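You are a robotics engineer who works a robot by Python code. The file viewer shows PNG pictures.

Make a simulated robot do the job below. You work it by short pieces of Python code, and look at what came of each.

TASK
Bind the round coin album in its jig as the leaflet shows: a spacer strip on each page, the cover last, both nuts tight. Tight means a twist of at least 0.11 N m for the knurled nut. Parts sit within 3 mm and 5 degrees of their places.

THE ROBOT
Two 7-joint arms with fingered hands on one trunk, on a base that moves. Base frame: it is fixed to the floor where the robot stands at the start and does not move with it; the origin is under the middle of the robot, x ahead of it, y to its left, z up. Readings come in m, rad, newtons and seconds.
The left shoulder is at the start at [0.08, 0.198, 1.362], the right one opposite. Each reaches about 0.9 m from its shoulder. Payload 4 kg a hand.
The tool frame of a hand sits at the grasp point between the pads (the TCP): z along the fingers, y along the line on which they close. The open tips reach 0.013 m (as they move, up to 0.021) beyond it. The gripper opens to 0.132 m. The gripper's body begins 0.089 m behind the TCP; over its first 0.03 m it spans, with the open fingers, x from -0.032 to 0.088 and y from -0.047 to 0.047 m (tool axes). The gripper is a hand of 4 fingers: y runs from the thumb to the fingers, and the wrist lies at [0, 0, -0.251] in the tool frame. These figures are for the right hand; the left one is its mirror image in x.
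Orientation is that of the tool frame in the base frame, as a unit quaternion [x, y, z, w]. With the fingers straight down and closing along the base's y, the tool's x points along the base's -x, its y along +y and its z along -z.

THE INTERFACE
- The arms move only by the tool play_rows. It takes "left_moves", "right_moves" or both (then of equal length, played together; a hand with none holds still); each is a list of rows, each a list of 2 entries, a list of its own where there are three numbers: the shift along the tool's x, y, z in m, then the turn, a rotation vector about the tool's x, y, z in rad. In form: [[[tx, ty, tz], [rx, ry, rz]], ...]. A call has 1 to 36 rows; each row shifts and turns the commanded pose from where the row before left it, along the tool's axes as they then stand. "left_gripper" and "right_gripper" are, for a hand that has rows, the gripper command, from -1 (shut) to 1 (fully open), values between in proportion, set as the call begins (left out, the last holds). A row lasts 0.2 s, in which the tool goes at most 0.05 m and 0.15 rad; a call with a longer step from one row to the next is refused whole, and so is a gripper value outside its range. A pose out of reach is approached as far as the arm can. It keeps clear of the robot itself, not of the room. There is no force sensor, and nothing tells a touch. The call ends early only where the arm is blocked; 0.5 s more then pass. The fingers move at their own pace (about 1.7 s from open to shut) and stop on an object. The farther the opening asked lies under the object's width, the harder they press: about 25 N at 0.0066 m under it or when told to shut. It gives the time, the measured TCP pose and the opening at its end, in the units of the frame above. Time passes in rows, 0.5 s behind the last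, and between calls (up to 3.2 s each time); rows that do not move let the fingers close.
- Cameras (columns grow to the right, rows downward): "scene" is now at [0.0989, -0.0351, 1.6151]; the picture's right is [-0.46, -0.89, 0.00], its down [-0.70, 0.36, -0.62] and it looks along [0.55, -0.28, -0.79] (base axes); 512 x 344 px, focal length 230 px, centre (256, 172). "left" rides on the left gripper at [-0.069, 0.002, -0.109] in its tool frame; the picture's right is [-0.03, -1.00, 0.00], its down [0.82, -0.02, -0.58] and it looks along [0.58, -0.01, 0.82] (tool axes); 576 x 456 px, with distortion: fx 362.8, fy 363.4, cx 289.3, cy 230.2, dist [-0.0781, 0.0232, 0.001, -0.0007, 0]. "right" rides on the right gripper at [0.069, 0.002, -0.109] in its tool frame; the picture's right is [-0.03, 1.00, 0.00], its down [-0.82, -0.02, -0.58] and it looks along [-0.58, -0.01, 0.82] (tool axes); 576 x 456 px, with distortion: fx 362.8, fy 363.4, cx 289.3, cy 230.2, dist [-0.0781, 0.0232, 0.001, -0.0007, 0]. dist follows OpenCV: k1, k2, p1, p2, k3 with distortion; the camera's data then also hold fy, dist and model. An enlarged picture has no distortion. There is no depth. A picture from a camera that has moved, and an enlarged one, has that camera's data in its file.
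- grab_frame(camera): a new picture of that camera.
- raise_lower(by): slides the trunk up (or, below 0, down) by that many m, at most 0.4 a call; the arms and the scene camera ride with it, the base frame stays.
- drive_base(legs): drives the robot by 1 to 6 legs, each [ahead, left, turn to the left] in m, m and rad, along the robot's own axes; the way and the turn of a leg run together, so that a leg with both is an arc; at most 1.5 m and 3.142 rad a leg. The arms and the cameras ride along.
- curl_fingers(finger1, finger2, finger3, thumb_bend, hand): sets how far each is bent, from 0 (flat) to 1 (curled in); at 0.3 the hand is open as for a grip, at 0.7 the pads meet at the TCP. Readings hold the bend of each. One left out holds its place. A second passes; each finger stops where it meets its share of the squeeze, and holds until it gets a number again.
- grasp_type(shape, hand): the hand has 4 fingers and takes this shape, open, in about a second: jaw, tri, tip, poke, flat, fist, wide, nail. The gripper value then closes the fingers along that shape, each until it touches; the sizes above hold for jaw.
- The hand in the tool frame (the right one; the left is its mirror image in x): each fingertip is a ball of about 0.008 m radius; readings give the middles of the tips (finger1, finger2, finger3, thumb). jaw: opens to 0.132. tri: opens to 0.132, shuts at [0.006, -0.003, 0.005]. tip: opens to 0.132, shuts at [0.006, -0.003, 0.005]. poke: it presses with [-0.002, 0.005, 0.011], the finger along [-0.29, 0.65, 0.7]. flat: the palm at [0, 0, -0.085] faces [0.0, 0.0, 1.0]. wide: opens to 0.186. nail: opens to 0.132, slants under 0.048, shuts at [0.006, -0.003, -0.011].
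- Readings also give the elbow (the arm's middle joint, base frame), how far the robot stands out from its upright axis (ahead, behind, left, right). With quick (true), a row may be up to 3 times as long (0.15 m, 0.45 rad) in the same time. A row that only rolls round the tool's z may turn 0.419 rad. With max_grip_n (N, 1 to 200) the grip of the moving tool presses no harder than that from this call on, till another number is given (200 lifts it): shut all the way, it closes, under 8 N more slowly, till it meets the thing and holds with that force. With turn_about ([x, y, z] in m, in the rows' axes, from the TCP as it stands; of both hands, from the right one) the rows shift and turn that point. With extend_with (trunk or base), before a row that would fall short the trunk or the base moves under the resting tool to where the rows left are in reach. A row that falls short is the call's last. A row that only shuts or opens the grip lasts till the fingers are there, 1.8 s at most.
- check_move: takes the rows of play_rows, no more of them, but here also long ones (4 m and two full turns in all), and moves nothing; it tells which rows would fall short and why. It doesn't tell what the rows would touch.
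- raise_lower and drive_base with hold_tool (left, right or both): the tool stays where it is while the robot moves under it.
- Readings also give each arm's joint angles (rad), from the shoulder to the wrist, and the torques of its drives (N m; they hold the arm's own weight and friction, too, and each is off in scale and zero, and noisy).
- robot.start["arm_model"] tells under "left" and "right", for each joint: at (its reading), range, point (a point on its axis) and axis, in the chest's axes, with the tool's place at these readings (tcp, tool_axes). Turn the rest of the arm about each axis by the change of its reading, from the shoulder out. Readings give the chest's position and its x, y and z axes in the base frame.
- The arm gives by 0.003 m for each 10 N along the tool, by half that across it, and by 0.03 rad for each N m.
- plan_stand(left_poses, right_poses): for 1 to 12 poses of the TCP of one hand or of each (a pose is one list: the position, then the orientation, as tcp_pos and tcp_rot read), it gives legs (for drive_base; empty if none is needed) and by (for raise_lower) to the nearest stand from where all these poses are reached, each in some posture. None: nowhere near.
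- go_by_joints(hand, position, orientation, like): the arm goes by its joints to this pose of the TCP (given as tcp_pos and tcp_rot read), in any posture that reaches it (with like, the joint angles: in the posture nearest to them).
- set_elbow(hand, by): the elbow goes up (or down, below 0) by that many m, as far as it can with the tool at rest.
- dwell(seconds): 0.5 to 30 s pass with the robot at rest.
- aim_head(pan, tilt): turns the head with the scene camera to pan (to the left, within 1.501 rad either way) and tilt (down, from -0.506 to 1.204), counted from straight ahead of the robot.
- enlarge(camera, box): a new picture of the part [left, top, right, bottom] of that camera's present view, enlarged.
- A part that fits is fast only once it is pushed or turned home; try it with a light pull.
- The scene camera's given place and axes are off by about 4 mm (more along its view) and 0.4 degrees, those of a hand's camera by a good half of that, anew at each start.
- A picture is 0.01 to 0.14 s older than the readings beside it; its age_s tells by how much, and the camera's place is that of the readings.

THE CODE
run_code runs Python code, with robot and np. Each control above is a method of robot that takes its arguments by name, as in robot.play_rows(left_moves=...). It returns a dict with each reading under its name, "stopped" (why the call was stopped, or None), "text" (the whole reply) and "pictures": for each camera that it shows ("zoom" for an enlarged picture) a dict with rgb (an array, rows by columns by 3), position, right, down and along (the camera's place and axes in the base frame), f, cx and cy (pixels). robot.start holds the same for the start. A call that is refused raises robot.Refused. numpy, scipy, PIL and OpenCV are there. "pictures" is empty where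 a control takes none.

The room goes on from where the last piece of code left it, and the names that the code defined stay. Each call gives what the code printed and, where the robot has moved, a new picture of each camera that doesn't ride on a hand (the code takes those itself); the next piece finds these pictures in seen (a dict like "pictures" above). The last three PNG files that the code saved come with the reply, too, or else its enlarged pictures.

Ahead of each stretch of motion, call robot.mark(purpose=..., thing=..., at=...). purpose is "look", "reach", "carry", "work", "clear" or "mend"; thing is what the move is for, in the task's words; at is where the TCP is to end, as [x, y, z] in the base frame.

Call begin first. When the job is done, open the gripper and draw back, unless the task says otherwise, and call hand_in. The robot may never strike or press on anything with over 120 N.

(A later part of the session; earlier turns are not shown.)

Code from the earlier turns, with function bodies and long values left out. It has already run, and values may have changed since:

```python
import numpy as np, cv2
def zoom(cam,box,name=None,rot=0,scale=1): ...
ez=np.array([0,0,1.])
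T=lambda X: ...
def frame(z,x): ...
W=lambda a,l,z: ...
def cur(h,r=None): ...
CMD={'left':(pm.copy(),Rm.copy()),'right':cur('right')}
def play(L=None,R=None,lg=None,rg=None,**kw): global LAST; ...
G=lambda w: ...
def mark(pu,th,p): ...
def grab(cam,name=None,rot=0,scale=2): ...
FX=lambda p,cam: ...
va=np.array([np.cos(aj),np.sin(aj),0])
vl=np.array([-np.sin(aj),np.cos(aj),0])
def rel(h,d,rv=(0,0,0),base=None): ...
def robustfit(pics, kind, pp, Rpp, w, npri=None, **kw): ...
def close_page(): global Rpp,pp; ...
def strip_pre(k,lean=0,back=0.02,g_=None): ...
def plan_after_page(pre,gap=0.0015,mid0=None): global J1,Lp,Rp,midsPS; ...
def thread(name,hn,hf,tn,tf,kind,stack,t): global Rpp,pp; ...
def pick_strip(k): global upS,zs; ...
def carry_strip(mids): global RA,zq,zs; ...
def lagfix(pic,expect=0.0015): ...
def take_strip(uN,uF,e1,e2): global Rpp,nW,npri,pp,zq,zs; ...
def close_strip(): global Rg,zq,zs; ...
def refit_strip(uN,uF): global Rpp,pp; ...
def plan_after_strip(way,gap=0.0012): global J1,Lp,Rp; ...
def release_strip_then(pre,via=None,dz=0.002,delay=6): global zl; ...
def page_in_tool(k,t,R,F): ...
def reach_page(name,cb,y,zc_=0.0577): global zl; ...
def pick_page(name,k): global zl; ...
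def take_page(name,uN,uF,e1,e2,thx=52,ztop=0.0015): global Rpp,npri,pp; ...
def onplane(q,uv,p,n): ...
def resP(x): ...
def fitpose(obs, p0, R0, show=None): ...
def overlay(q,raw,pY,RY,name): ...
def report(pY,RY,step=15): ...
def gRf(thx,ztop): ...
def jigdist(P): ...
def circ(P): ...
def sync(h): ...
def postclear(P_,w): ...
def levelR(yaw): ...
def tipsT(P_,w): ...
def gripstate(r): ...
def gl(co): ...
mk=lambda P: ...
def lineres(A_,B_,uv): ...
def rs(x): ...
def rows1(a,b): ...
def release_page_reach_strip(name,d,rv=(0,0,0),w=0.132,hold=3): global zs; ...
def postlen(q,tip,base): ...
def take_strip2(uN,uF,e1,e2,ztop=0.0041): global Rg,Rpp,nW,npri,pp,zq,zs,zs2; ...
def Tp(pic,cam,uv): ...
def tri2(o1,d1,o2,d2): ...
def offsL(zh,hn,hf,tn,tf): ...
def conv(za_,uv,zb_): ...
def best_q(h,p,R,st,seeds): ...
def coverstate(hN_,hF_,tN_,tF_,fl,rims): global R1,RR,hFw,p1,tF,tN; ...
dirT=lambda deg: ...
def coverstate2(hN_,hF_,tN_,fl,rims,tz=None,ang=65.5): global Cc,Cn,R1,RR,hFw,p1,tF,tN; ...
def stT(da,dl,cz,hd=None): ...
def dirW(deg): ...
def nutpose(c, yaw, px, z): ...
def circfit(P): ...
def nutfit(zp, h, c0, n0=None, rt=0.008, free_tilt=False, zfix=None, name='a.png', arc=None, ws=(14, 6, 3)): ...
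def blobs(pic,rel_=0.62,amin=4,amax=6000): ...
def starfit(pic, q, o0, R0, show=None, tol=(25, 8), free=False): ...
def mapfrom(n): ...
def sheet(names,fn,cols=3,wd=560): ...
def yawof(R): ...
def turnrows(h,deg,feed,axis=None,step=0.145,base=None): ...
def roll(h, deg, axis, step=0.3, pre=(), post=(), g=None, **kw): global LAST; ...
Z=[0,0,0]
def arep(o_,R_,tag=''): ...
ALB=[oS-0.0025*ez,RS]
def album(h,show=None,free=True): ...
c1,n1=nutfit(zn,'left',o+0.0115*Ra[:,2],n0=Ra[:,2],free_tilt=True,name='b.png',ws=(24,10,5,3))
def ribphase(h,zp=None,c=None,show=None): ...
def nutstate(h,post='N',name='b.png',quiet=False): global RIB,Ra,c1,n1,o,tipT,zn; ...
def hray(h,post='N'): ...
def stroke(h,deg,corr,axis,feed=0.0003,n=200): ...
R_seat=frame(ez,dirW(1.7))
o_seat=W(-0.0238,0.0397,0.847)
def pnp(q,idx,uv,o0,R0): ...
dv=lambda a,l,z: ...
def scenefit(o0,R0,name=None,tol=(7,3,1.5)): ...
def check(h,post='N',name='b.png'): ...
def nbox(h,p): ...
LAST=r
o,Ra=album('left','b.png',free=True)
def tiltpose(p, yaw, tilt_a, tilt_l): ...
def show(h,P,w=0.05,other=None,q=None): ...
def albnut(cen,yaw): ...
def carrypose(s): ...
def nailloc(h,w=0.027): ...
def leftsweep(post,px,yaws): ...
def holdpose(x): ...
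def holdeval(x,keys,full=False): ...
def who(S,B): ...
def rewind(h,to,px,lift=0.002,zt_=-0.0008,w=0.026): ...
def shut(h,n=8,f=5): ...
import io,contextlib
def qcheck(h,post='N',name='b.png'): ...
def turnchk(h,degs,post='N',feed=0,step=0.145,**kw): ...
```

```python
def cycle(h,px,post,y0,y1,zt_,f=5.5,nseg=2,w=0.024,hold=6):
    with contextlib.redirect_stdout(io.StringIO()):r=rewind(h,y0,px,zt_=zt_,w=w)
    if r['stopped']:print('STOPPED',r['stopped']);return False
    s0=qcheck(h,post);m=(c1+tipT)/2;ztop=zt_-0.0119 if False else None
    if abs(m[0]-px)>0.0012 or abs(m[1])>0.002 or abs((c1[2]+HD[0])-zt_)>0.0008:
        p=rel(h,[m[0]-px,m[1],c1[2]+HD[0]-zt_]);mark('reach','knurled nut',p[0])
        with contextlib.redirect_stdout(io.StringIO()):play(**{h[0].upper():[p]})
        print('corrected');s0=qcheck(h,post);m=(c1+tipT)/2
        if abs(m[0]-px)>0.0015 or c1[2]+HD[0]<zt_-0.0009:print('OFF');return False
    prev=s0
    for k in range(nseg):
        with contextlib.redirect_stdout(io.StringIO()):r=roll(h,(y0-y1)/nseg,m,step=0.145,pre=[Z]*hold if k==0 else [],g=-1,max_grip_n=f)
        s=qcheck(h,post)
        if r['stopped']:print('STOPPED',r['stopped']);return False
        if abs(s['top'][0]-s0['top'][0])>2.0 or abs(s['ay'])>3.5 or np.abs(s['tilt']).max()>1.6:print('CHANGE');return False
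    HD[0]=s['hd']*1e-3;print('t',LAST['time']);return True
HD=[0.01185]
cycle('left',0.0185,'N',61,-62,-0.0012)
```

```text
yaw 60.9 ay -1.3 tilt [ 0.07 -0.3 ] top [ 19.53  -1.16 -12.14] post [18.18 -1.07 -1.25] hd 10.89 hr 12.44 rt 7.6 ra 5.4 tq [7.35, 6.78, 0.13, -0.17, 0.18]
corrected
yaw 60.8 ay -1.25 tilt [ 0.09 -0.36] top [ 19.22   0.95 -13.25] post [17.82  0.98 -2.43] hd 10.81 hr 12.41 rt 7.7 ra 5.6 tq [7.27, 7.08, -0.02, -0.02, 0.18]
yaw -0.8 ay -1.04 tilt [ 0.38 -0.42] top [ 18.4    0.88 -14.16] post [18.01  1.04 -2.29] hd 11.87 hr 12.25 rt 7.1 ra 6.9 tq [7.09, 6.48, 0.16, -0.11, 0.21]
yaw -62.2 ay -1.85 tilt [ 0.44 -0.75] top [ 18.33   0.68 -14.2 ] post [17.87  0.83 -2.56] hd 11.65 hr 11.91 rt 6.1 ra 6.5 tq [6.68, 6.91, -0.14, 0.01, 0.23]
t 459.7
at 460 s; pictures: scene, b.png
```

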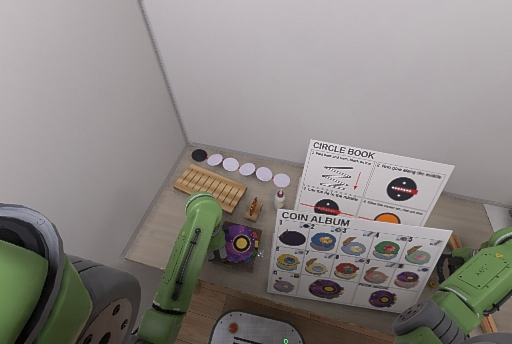

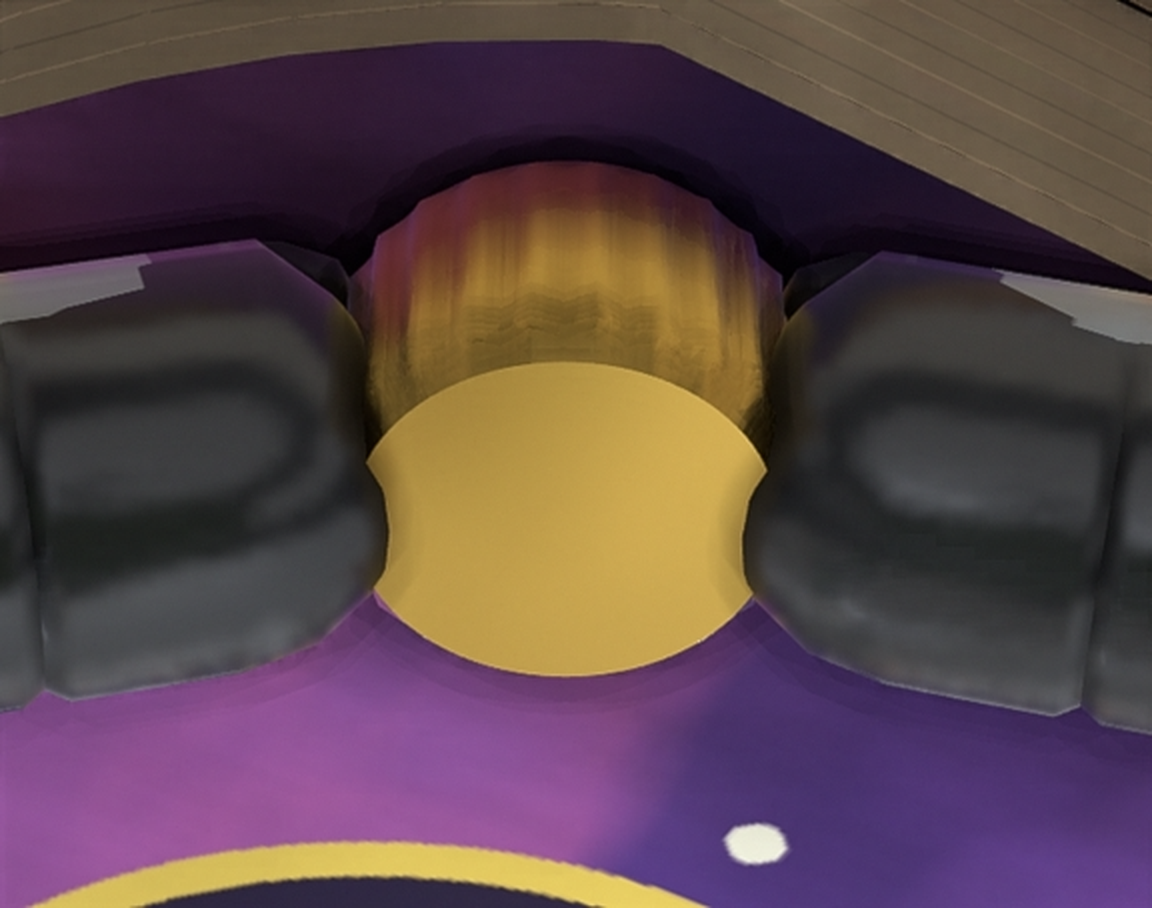

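```python
def cycle(h,px,post,y0,y1,top,f=5.5,nseg=2,w=0.024,hold=6,bias=0.0007,tol=0.0007):
    with contextlib.redirect_stdout(io.StringIO()):r=rewind(h,y0,px,zt_=top-bias+(tipT[2]-c1[2]),w=w)
    if r['stopped']:print('STOPPED',r['stopped']);return False
    s0=qcheck(h,post);m=(c1+tipT)/2
    if abs(m[0]-px)>0.0013 or abs(m[1])>0.0021 or abs(c1[2]-top)>tol:
        p=rel(h,0.75*np.array([m[0]-px,m[1],c1[2]-top]));mark('reach','knurled nut',p[0])
        with contextlib.redirect_stdout(io.StringIO()):play(**{h[0].upper():[p]})
        print('corrected');s0=qcheck(h,post);m=(c1+tipT)/2
        if abs(m[0]-px)>0.0015 or abs(c1[2]-top)>tol+0.0002:print('OFF');return False
    for k in range(nseg):
        with contextlib.redirect_stdout(io.StringIO()):r=roll(h,(y0-y1)/nseg,m,step=0.145,pre=[Z]*hold if k==0 else [],g=-1,max_grip_n=f)
        s=qcheck(h,post)
        if r['stopped']:print('STOPPED',r['stopped']);return False
        if abs(s['top'][0]-s0['top'][0])>2.0 or abs(s['ay'])>3.5 or np.abs(s['tilt']).max()>1.6:print('CHANGE');return False
    print('t',LAST['time']);return True
cycle('left',0.0185,'N',61,-62,-0.0127)
```

```text
yaw 60.9 ay -1.74 tilt [ 0.08 -0.34] top [ 20.13   0.18 -11.32] post [18.91  0.37 -0.65] hd 10.65 hr 12.18 rt 9.1 ra 6.4 tq [7.18, 6.98, -0.06, 0.05, 0.1]
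corrected
yaw 60.8 ay -1.65 tilt [ 0.09 -0.37] top [ 20.23   0.18 -12.9 ] post [18.99  0.35 -2.21] hd 10.68 hr 12.2 rt 9.1 ra 6.6 tq [7.48, 6.3, 0.16, -0.26, 0.15]
yaw -0.8 ay -2.44 tilt [ 0.36 -0.25] top [ 19.01   0.41 -13.19] post [18.66  0.67 -1.62] hd 11.57 hr 11.95 rt 7.7 ra 6.1 tq [7.08, 7.15, -0.77, -0.5, 0.27]
yaw -62.4 ay -2.18 tilt [ 0.65 -0.29] top [ 19.28   0.82 -13.5 ] post [18.84  0.68 -2.22] hd 11.28 hr 11.62 rt 7.9 ra 8.1 tq [7.18, 6.5, -1.05, -0.35, 0.25]
t 470.3
at 470 s; pictures: scene, b.png
```

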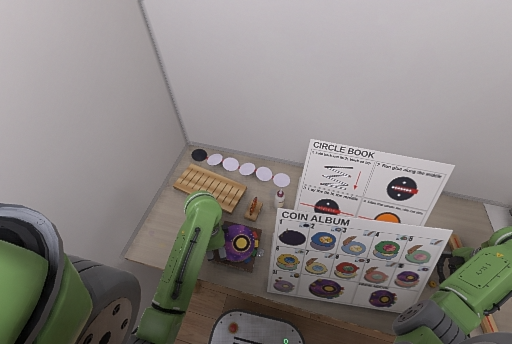

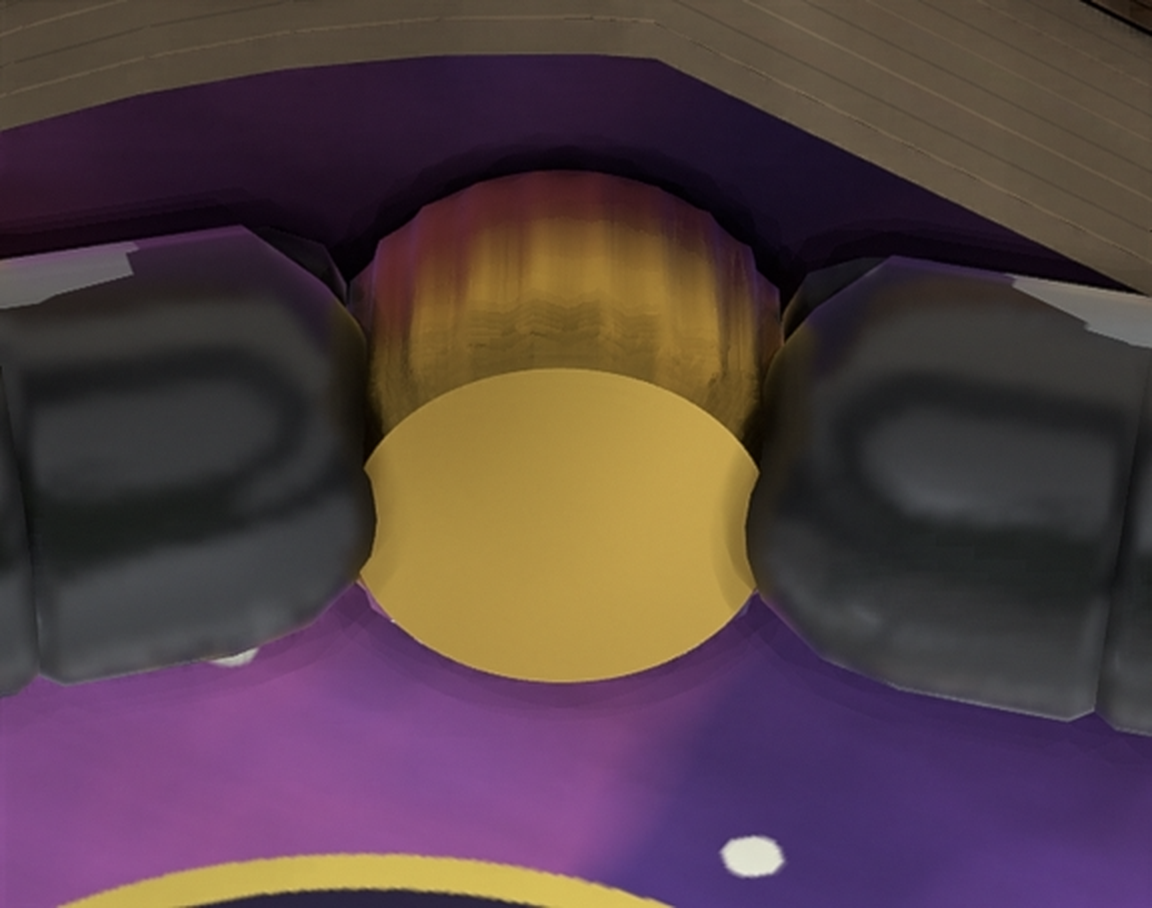

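```python
cycle('left',0.0183,'N',59,-63,-0.0126,bias=0.0017)
```

```text
yaw 58.9 ay -1.88 tilt [ 0.12 -0.31] top [ 18.85   0.23 -12.93] post [17.63  0.43 -2.5 ] hd 10.42 hr 11.91 rt 8.7 ra 7.9 tq [7.25, 6.74, -0.14, 0.03, 0.21]
yaw -2.3 ay -1.88 tilt [ 0.12 -0.31] top [ 19.46   2.24 -13.48] post [16.38 -0.66 -3.37] hd 10.14 hr 13.58 rt 14.0 ra 14.4 tq [6.11, 5.77, -0.05, -0.77, 0.31]
yaw -63.0 ay 7.73 tilt [ 0.42 -0.43] top [79.3   6.97 30.61] post [66.2   6.03 33.36] hd 3.02 hr 14.94 rt 11.4 ra 7.1 tq [1.94, 1.84, -1.55, -2.25, -0.12]
CHANGE
at 480 s; pictures: scene, b.png
```

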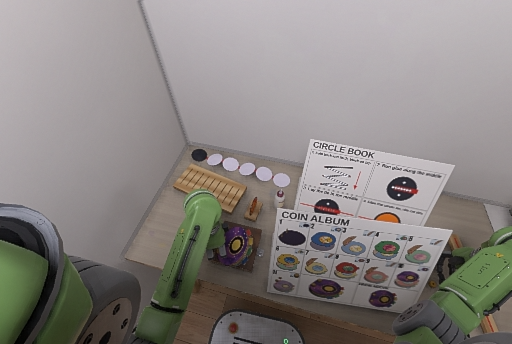

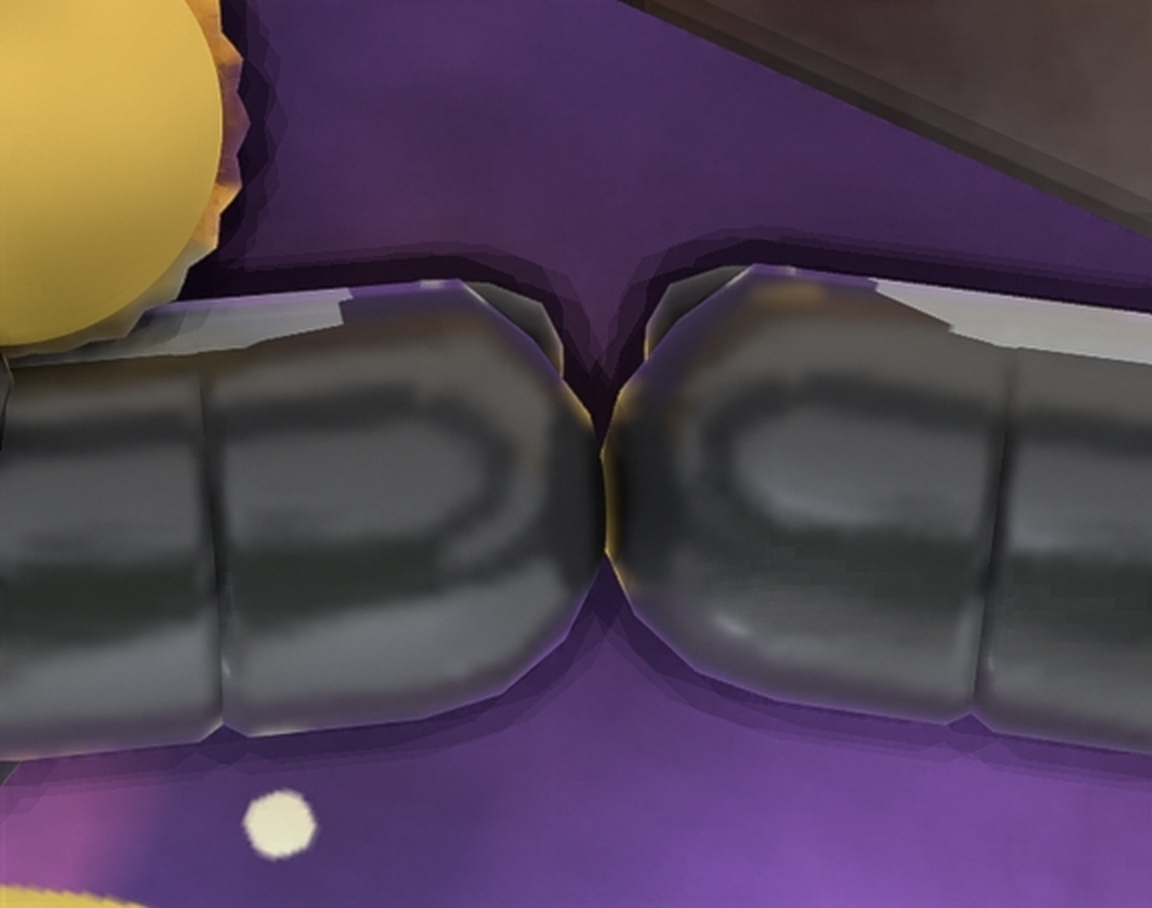

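```python
pl=grab('left','a.png',0,2)
ps=zoom('scene',[205,215,275,275],'c.png',0,2)
print(LAST['left_fingertips'],LAST['left_joint torques'],T(cur('left')[0]),T(CMD['left'][0]),LAST['chest position'])
```

```text
[[-0.0181, 0.0064, -0.01], [0.0176, 0.0069, -0.0134], [0.0184, -0.0076, -0.0113], [-0.0188, -0.0088, -0.0101]] [0.52, -3.74, 1.94, 1.84, -1.55, -2.25, -0.12] [-0.0272  0.0558  0.8509] [-0.0301  0.0582  0.8447] [0.2208, -0.0813, 1.3387]
at 480 s; pictures: a.png, c.png
```

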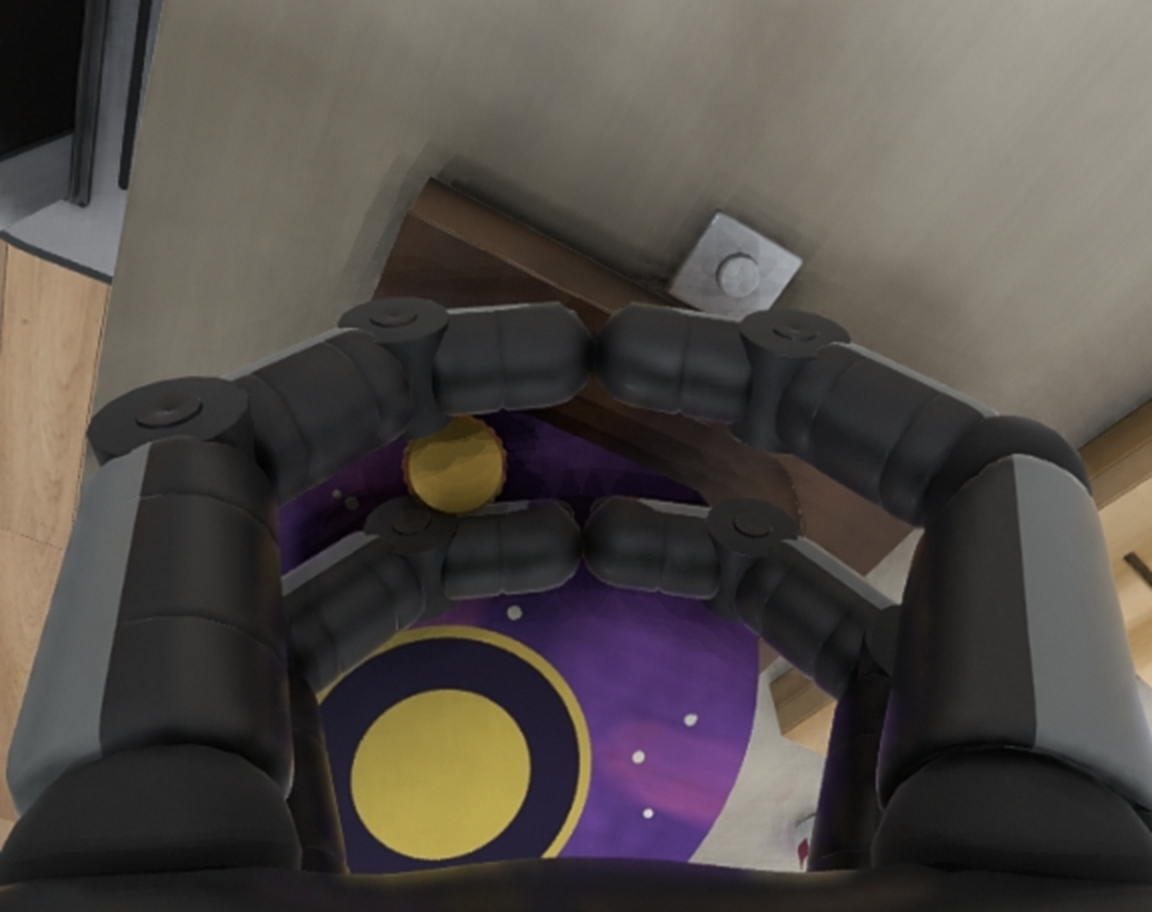

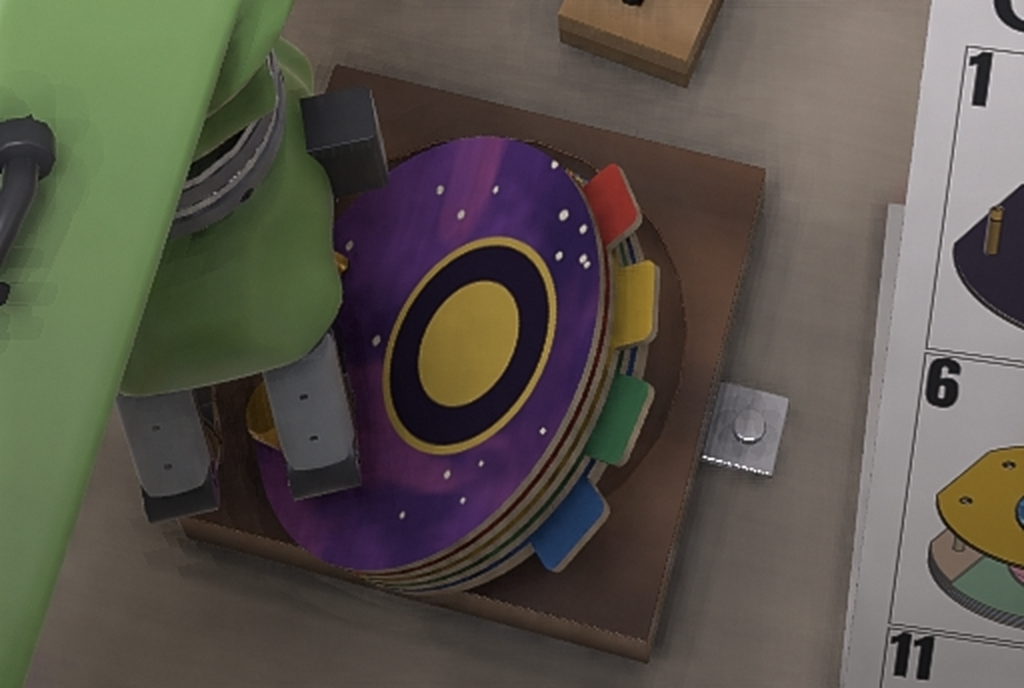

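```python
qs=FX(ps,'scene')
now=np.array([(440,190),(461,214),(495,190),(554,164),(563,214),(583,229),(558,256),(587,264),(376,341),(543,431),(481,463),(447,475),(463,500),(402,515),(349,245)],float)
on,Rn=pnp(qs,[2,6,10,11,12,15,14,17,5,20,19,16,18,13,0],now,o_seat,R_seat);on,Rn=scenefit(on,Rn,None,(3,1.5))
ALB[:]=[on+dv(0.0015,0,-0.005),Rn]
o,Ra=album('left',free=True);o,Ra=album('left','b.png',free=True);print(np.round(o*1e3,1),np.round((o+0.044*Ra[:,0])*1e3,1));print(np.round(Ra,3))
for nm,pt in [('near corner',[-0.004,0.0125,-0.024]),('far corner',[0.048,0.0125,-0.024]),('near',[-0.038,-0.04,-0.024]),('far',[0.082,-0.04,-0.024]),('right',[0.022,-0.1,-0.024]),('centre',[0.022,-0.04,-0.012])]:print(nm,T(ALB[0]+ALB[1]@pt))
```

```text
rms 0.86
stars 8 rms 0.1 corr mm [ 0.1 -0.   0. ] deg [-0.15  0.14  0.  ]
scene near post base [-0.0459  0.0384  0.8548] centre [-0.0248  0.0061  0.8792] yaw 0.95 n (a,l) deg [-3.44 32.98]
stars 6 rms 0.13 corr mm [ 1.3  1.  -1.4] deg [0.22 0.45 0.46]
 near post base [-0.0447  0.0368  0.8513] centre [-0.0233  0.0044  0.8753] yaw 1.07 n (a,l) deg [-2.99 32.81]
stars 6 rms 0.2 corr mm [-0.1 -0.  -0.1] deg [-0.04  0.16 -0.03]
 near post base [-0.0447  0.037   0.8514] centre [-0.0233  0.0045  0.8754] yaw 0.96 n (a,l) deg [-2.83 32.85]
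[ 8.9 24.1 -0.3] [ 28.2 -15.3  -2.4]
[[ 0.44  -0.73  -0.524]
 [-0.897 -0.387 -0.214]
 [-0.047  0.564 -0.824]]
near corner [-0.0473  0.0334  0.8244]
far corner [0.0046 0.0342 0.8269]
near [-0.082  -0.0102  0.8528]
far [ 0.0378 -0.0082  0.8587]
right [-0.023  -0.0584  0.8902]
centre [-0.0227 -0.0023  0.8656]
at 480 s; pictures: b.png
```

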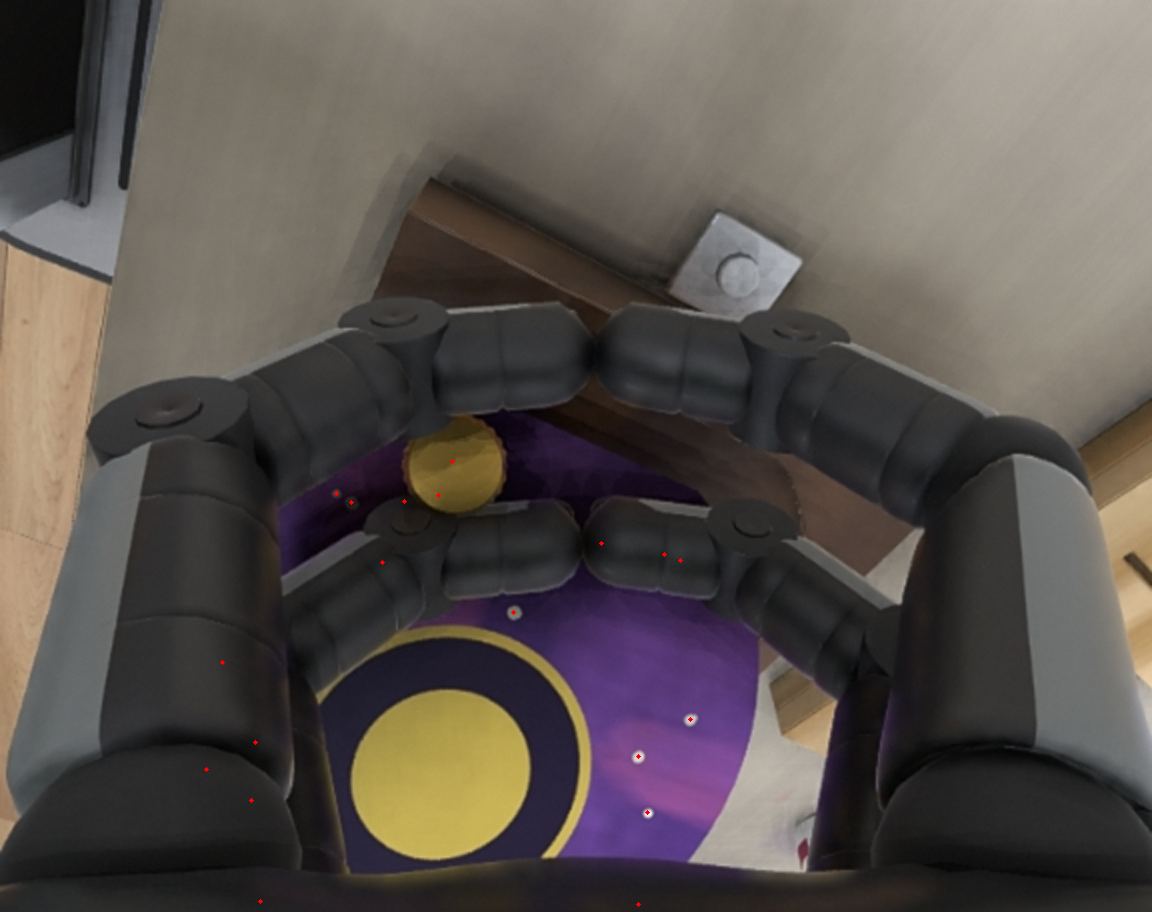

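```python
A,RA=cur('left');Rc=CMD['left'][1];C=CMD['left'][0]
ps_=[((A+C)/2,Rc)]+[(A+dv(*d),Rc) for d in [(0,0,0.0005),(0.0005,-0.003,0.0015),(0.001,-0.006,0.002),(0.001,-0.009,0.002),(0.001,-0.012,0.002),(0.001,-0.015,0.002),(0.001,-0.018,0.002),(0.001,-0.021,0.002),(0.001,-0.0235,0.003),(0.001,-0.025,0.006),(0.001,-0.025,0.011),(0.001,-0.025,0.016)]]
mark('mend','coin album',ps_[-1][0]);r=play(L=ps_)
print(r['left_fingertips'],r['left_joint torques'])
ps=zoom('scene',[205,215,275,275],'a.png',0,2);grab('left','b.png',0,2);
```

```text
left T [-0.0255  0.0303  0.8665] err mm [ 0.5 -0.7 -0.4] deg [ 0.09 -0.08 -0.3 ] w 0.0001 q [-0.159, -0.883, 1.143, 1.555, 0.831, -2.285, -1.731]
t 483.4 chest [0.2215, -0.0796, 1.3393]
[[-0.0179, 0.0033, -0.0116], [0.0181, 0.0057, -0.0126], [0.0184, -0.0055, -0.0128], [-0.0194, -0.0062, -0.012]] [-0.27, 0.87, 7.68, 6.21, 0.04, -0.15, 0.29]
at 483 s; pictures: scene, a.png, b.png
```

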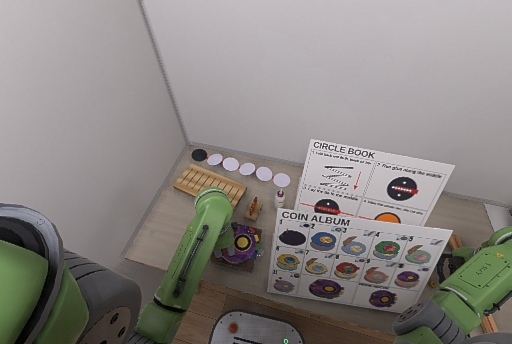

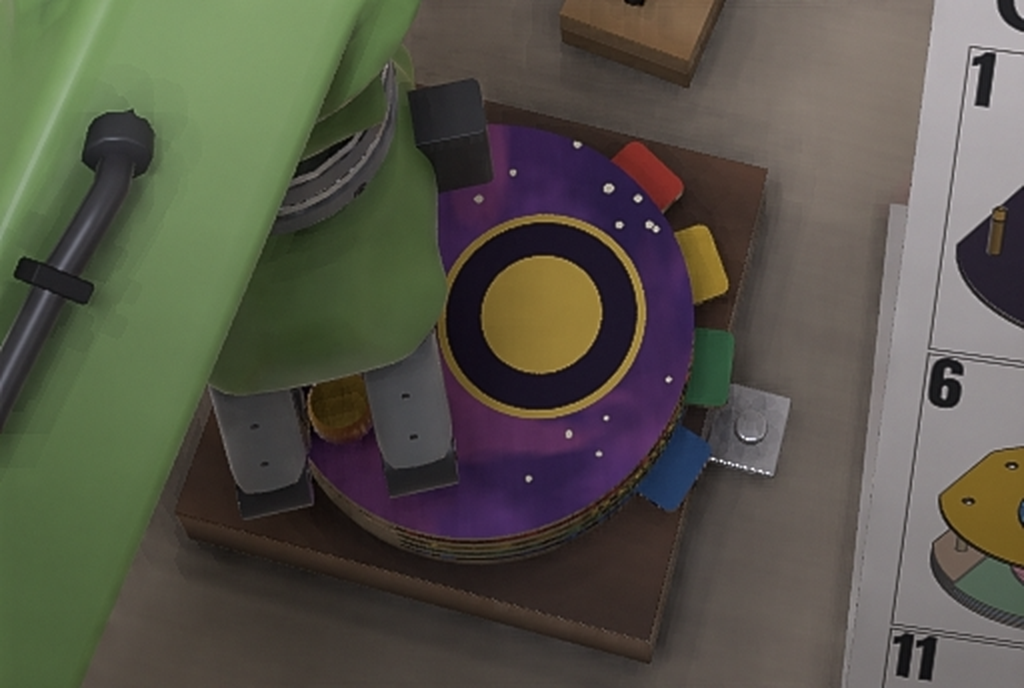

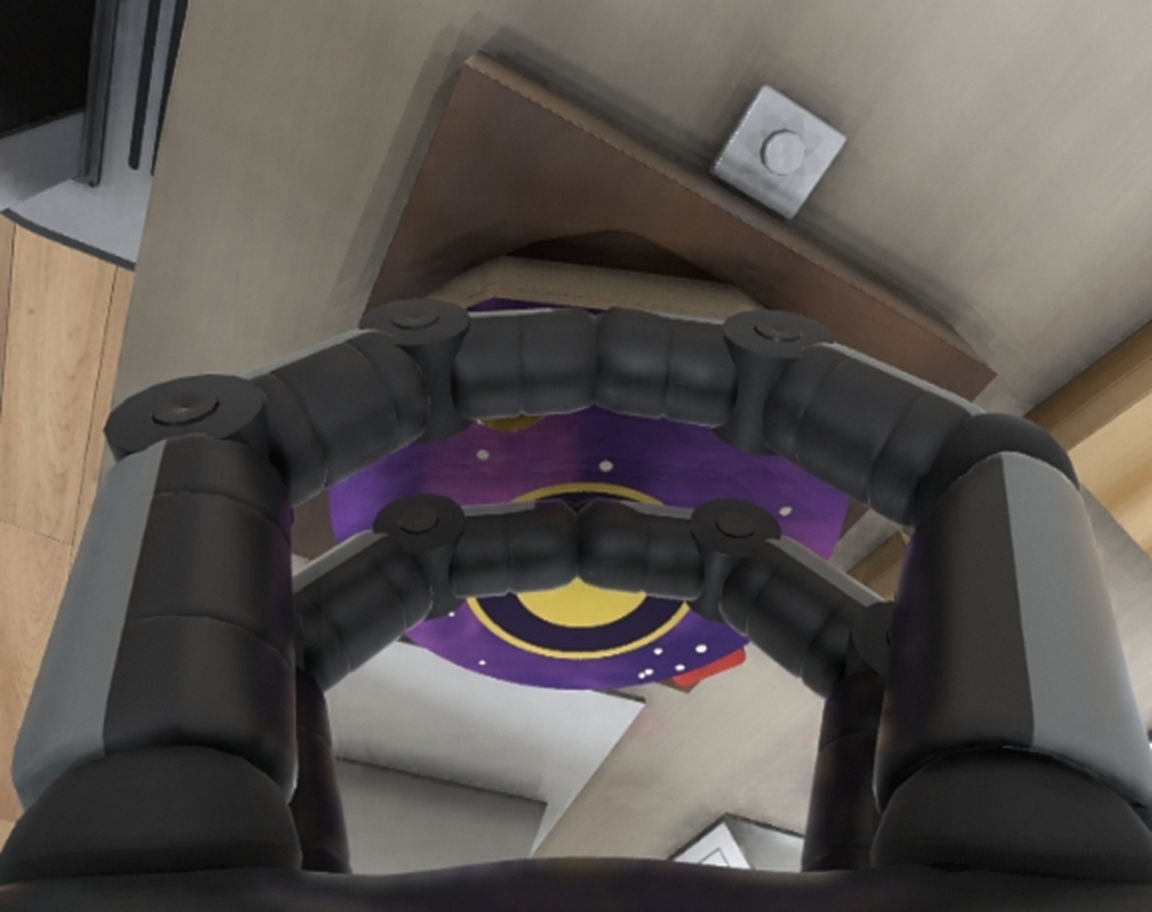

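```python
qs=FX(ps,'scene')
now=np.array([(479,199),(513,173),(577,144),(608,188),(638,198),(619,225),(656,229),(668,379),(606,418),(569,434),(599,454),(528,479)],float)
on,Rn=pnp(qs,[6,10,11,12,15,14,17,20,19,16,18,13],now,o_seat,frame(ez,dirW(15)));on,Rn=scenefit(on,Rn,None,(3,1.5))
ALB[:]=[on+dv(0.0025,0,-0.0065),Rn]
o,Ra=album('left',free=True);o,Ra=album('left','b.png',free=True);print(np.round(o*1e3,1))
```

```text
rms 1.07
stars 8 rms 0.1 corr mm [ 0.2  0.  -0. ] deg [0.22 0.   0.05]
scene near post base [-0.0417  0.0262  0.8573] centre [-0.0075 -0.004   0.8567] yaw 19.73 n (a,l) deg [1.75 0.89]
stars 9 rms 0.15 corr mm [0.  0.  1.3] deg [-0.07 -0.21 -0.15]
 near post base [-0.0392  0.0262  0.8495] centre [-0.0051 -0.0042  0.849 ] yaw 19.57 n (a,l) deg [1.53 0.88]
stars 9 rms 0.18 corr mm [ 0. -0.  0.] deg [-0.02  0.02  0.  ]
 near post base [-0.0392  0.0261  0.8494] centre [-0.0051 -0.0042  0.849 ] yaw 19.58 n (a,l) deg [1.54 0.9 ]
[-2.4 14.1 17.1]
at 483 s; pictures: b.png
```

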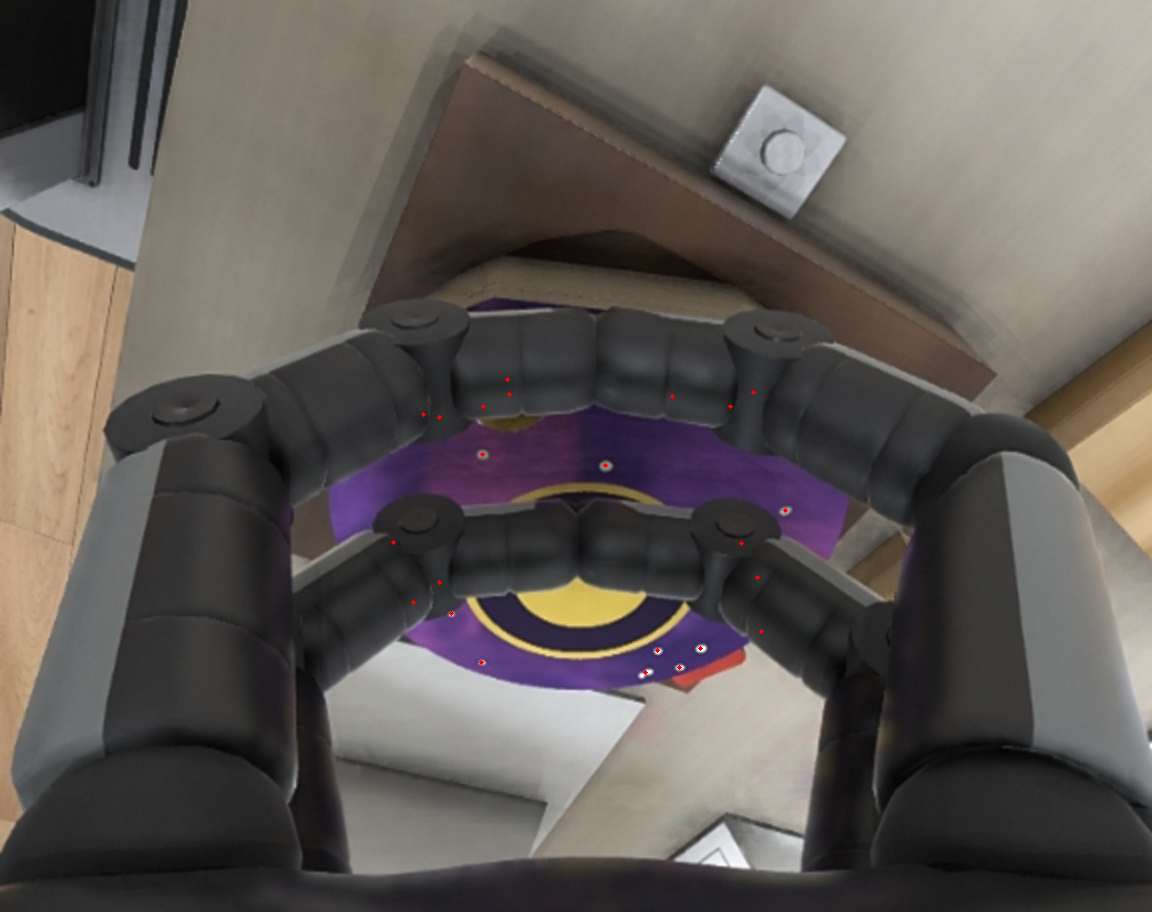

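```python
C,Rc=CMD['left'];nutw=C+Rc@(o+0.008*Ra[:,2]);covz=(C+Rc@o)[2];print(T(nutw),covz)
c0=C+0.018*Rc[:,0];y0=yawof(Rc);Y1=-18
way=[nutpose(c0*(1-s)+nutw*s,y0+(Y1-y0)*s,0.0185,C[2]) for s in (0.08,0.25,0.45,0.65,0.83,0.95)]+[nutpose(nutw,Y1,0.0185,z) for z in (C[2]-0.003,covz+0.008,covz+0.003,covz+0.0003)]
mark('mend','knurled nut',way[-1][0]);r=play(L=way,lg=G(0.026),max_grip_n=200)
def qcheck(h,post='N',name='b.png'):
    buf=io.StringIO()
    with contextlib.redirect_stdout(buf):
        album(h,free=True);u=nutstate(h,post,name);hr=hray(h,post)
    tx=buf.getvalue();ns=min(int(x) for x in re.findall(r'stars (\d+)',tx));inl=float(re.findall(r'inl ([\d.]+)',tx)[0]);F=LAST[h+'_fingertips']
    n=ALB[1][:,2];s=dict(yaw=round(yawof(cur(h)[1]),1),ay=round(yawof(ALB[1]),2),at=T(ALB[0]),tilt=np.round(np.degrees([n@va,n@vl]),2),top=np.round(c1*1e3,2),post=np.round(tipT*1e3,2),hd=round(u[2]*1e3,2),hr=round(hr*1e3,2),rt=RIB[0],ra=round((RIB[0]-np.degrees(np.arctan2(Ra[1,0],Ra[0,0])))%15,1),tq=LAST[h+'_joint torques'][2:],ns=ns,inl=inl,f=np.round(np.array(F[1:3])[:,1:].ravel()*1e3,1))
    s['ok']=ns>=5 and inl>0.7 and F[1][1]-F[2][1]>0.024
    print(' '.join(f'{k} {v}' for k,v in s.items()));return s
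import re
s=qcheck('left')
```

```text
[-0.0397  0.0267  0.8578] 0.8498348255102323
Traceback (most recent call last):
  File "code345", line 4, in <module>
    mark('mend','knurled nut',way[-1][0]);r=play(L=way,lg=G(0.026),max_grip_n=200)
                                            ~~~~^^^^^^^^^^^^^^^^^^^^^^^^^^^^^^^^^^
  File "code24", line 62, in play
    r=robot.play_rows(**a);LAST=r
Refused: row 3 steps farther than a row can; nothing moved
at 483 s; pictures: scene
```

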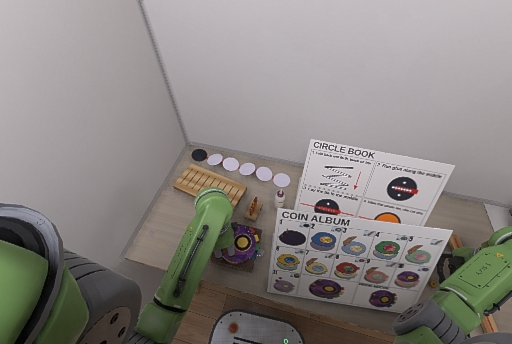

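```python
way=[nutpose(c0*(1-s)+nutw*s,y0+(Y1-y0)*s,0.0185,C[2]) for s in (0.1,0.28,0.46,0.64,0.82,0.95)]+[nutpose(nutw,Y1,0.0185,z) for z in (C[2]-0.003,covz+0.008,covz+0.003,covz+0.0003)]
r=play(L=way,lg=G(0.026),max_grip_n=200)
import re
def qcheck(h,post='N',name='b.png'):
    buf=io.StringIO()
    with contextlib.redirect_stdout(buf):
        album(h,free=True);u=nutstate(h,post,name);hr=hray(h,post)
    tx=buf.getvalue();ns=min(int(x) for x in re.findall(r'stars (\d+)',tx));inl=float(re.findall(r'inl ([\d.]+)',tx)[0]);F=LAST[h+'_fingertips']
    n=ALB[1][:,2];s=dict(yaw=round(yawof(cur(h)[1]),1),ay=round(yawof(ALB[1]),2),at=T(ALB[0]),tilt=np.round(np.degrees([n@va,n@vl]),2),top=np.round(c1*1e3,2),post=np.round(tipT*1e3,2),hd=round(u[2]*1e3,2),hr=round(hr*1e3,2),rt=RIB[0],ra=round((RIB[0]-np.degrees(np.arctan2(Ra[1,0],Ra[0,0])))%15,1),tq=LAST[h+'_joint torques'][2:],ns=ns,inl=inl,f=np.round(np.array(F[1:3])[:,1:].ravel()*1e3,1))
    s['ok']=ns>=5 and inl>0.7 and F[1][1]-F[2][1]>0.024
    print(' '.join(f'{k} {v}' for k,v in s.items()));return s
HN=0.0113
s=qcheck('left')
```

```text
left T [-0.0573  0.0336  0.8499] err mm [ 0.3  1.1 -0.2] deg [ 0.11 -0.04 -0.2 ] w 0.025 q [-0.166, -1.051, 1.199, 1.564, 0.73, -2.121, -1.04]
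t 485.6 chest [0.2213, -0.0795, 1.3393]
yaw -18.2 ay 19.69 at [-0.0402  0.0275  0.8481] tilt [1.65 0.9 ] top [19.33  0.19 -9.07] post [18.16  0.48  1.79] hd 10.88 hr 11.91 rt 6.3 ra 14.2 tq [6.96, 6.81, -0.14, 0.03, 0.17] ns 11 inl 1.0 f [ 21.  -11.4 -21.4 -10.7] ok True
at 486 s; pictures: scene, b.png
```

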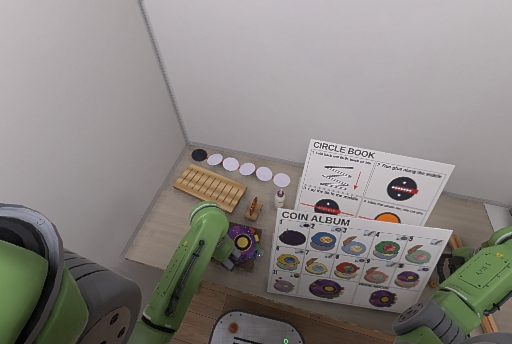

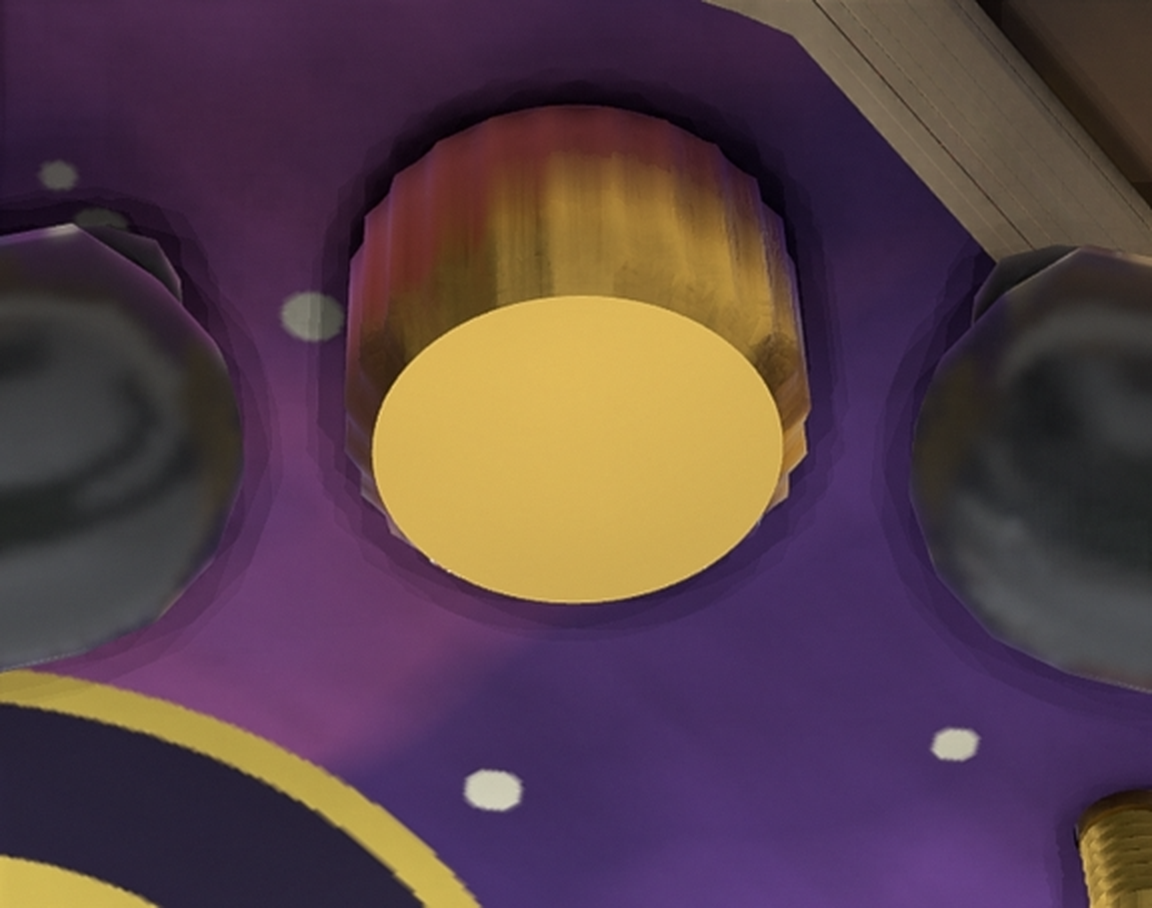

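```python
p=rel('left',[0.0002,0.0002,0.0033]);mark('mend','knurled nut',p[0]);play(L=[p])
s=qcheck('left')
if -13.1<s['top'][2]<-12.0 and abs((s['top'][0]+s['post'][0])/2-18.5)<1:
    r=play(L=[CMD['left']]*4,lg=G(0.012),max_grip_n=5.5);s=qcheck('left');print(r['left_fingertips'])
```

```text
left T [-0.0573  0.0318  0.8467] err mm [-0.2 -0.3 -0.1] deg [ 0.11 -0.04 -0.3 ] w 0.025 q [-0.166, -1.045, 1.19, 1.56, 0.723, -2.108, -1.047]
t 486.0 chest [0.2213, -0.0796, 1.3393]
yaw -18.3 ay 19.61 at [-0.0396  0.0256  0.8483] tilt [1.58 0.94] top [ 19.85   0.13 -12.58] post [18.67  0.39 -1.66] hd 10.95 hr 11.96 rt 6.1 ra 14.0 tq [6.79, 6.5, -0.11, 0.0, 0.16] ns 10 inl 1.0 f [ 21.  -11.4 -21.4 -10.7] ok True
left T [-0.0573  0.0317  0.8472] err mm [-0.3 -0.4  0.4] deg [-0.04 -0.11 -0.3 ] w 0.0121 q [-0.166, -1.047, 1.19, 1.562, 0.723, -2.108, -1.047]
t 488.1 chest [0.2212, -0.0796, 1.3393]
yaw -18.3 ay 19.63 at [-0.0399  0.0257  0.8488] tilt [1.41 0.87] top [ 19.9   -0.04 -12.31] post [18.39  0.26 -1.52] hd 10.83 hr 12.18 rt 6.2 ra 14.1 tq [6.56, 6.02, -0.08, -0.11, 0.24] ns 10 inl 1.0 f [ 15.  -10.7 -15.4 -10.1] ok True
[[-0.0178, 0.0138, -0.0099], [0.0181, 0.015, -0.0107], [0.0184, -0.0154, -0.0101], [-0.0193, -0.0144, -0.0112]]
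at 488 s; pictures: scene, b.png
```

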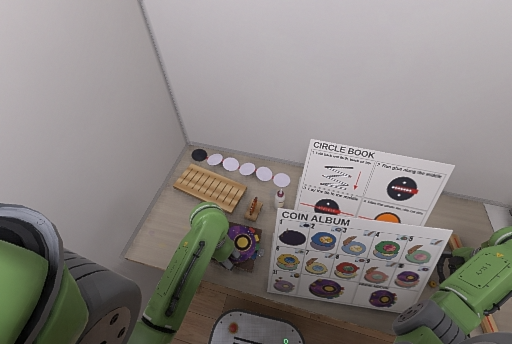

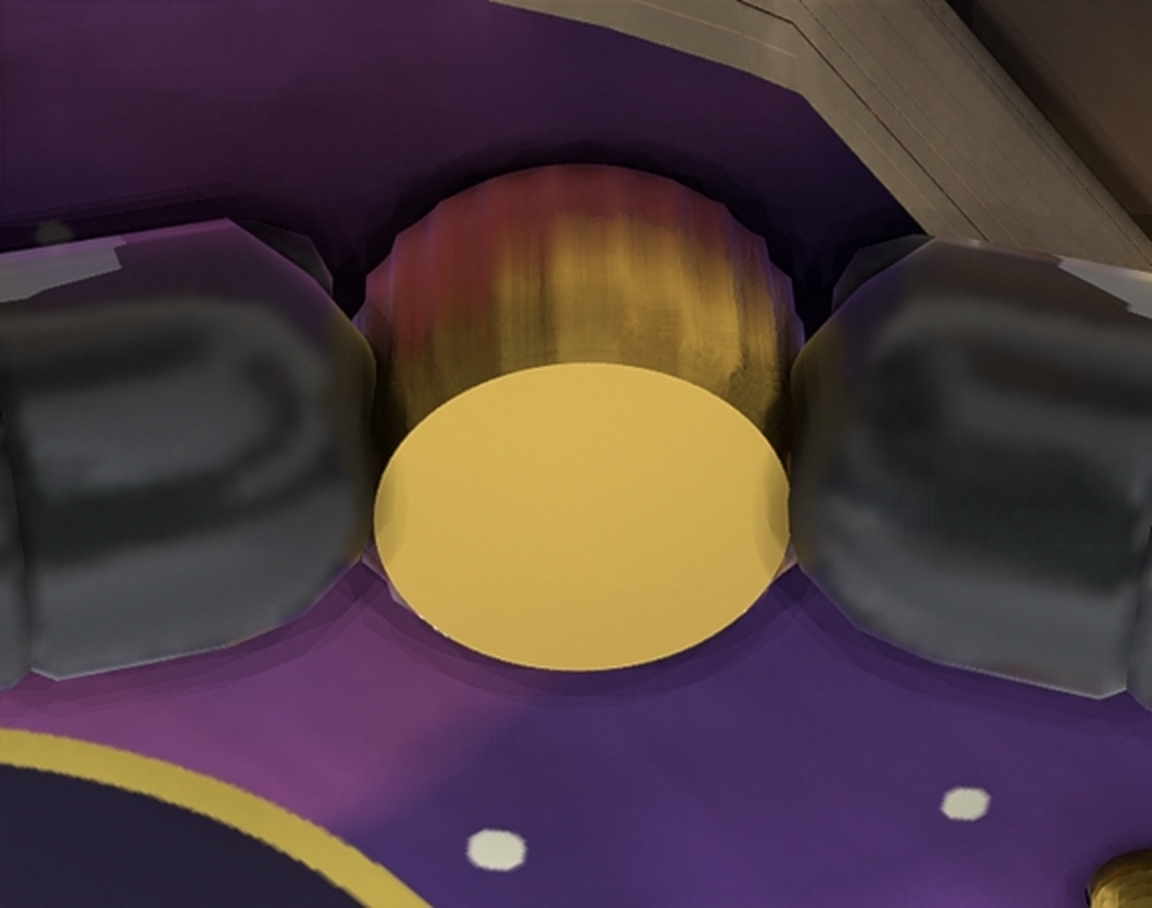

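```python
C,Rc=CMD['left'];y0=yawof(Rc);c0=C+0.018*Rc[:,0]
cA=np.array([-0.0056,-0.0043]);yA=19.6;n0_=albnut(cA,yA);print(n0_,T(c0))
def carrypose(s,dz=0):
    n_=albnut(cA*(1-s),yA*(1-s))-n0_;return nutpose(c0+dv(n_[0],n_[1],0),y0-yA*s,0.018,C[2]+dz)
Lp=[carrypose(s,0.0003) for s in (0.06,0.18,0.33,0.48,0.63,0.75,0.82)]
mark('mend','coin album',Lp[-1][0]);r=play(L=Lp)
nn=albnut(cA*0.18,yA*0.18);ALB[:]=[W(nn[0],nn[1],0.849),frame(ez,dirW(yA*0.18+1))]
album('left');s=qcheck('left');on,Rn=scenefit(ALB[0]+dv(-0.0025,0,0.0065),ALB[1],'c.png')
```

```text
[-0.0398  0.0262] [-0.04    0.0266  0.8468]
left T [-0.0398  0.0506  0.8468] err mm [ 1.4  1.8 -0.3] deg [-0.31  0.15 -0.16] w 0.012 q [-0.082, -0.96, 1.157, 1.536, 0.754, -2.152, -1.384]
t 490.0 chest [0.2216, -0.0796, 1.3393]
stars 9 rms 0.16 corr mm [-0.5 -2.7  1.4] deg [ 0.2   0.64 -2.82]
 near post base [-0.0243  0.0404  0.8476] centre [-0.0011  0.0011  0.8473] yaw 1.71 n (a,l) deg [ 0.65 -0.16]
yaw -34.2 ay 1.71 at [-0.0243  0.0404  0.8476] tilt [ 0.59 -0.2 ] top [ 19.46  -0.2  -11.8 ] post [18.53 -0.3  -0.76] hd 11.05 hr 11.9 rt 10.1 ra 1.0 tq [7.57, 7.06, 0.17, 0.11, 0.19] ns 9 inl 0.98 f [ 15.  -10.7 -15.4 -10.1] ok True
stars 9 rms 0.13 corr mm [ 0.8 -1.3 -0.7] deg [ 0.41 -0.19  0.21]
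scene near post base [-0.0257  0.0394  0.8534] centre [-0.0024  0.0002  0.8528] yaw 1.92 n (a,l) deg [ 0.41 -0.61]
at 490 s; pictures: scene, b.png, c.png
```

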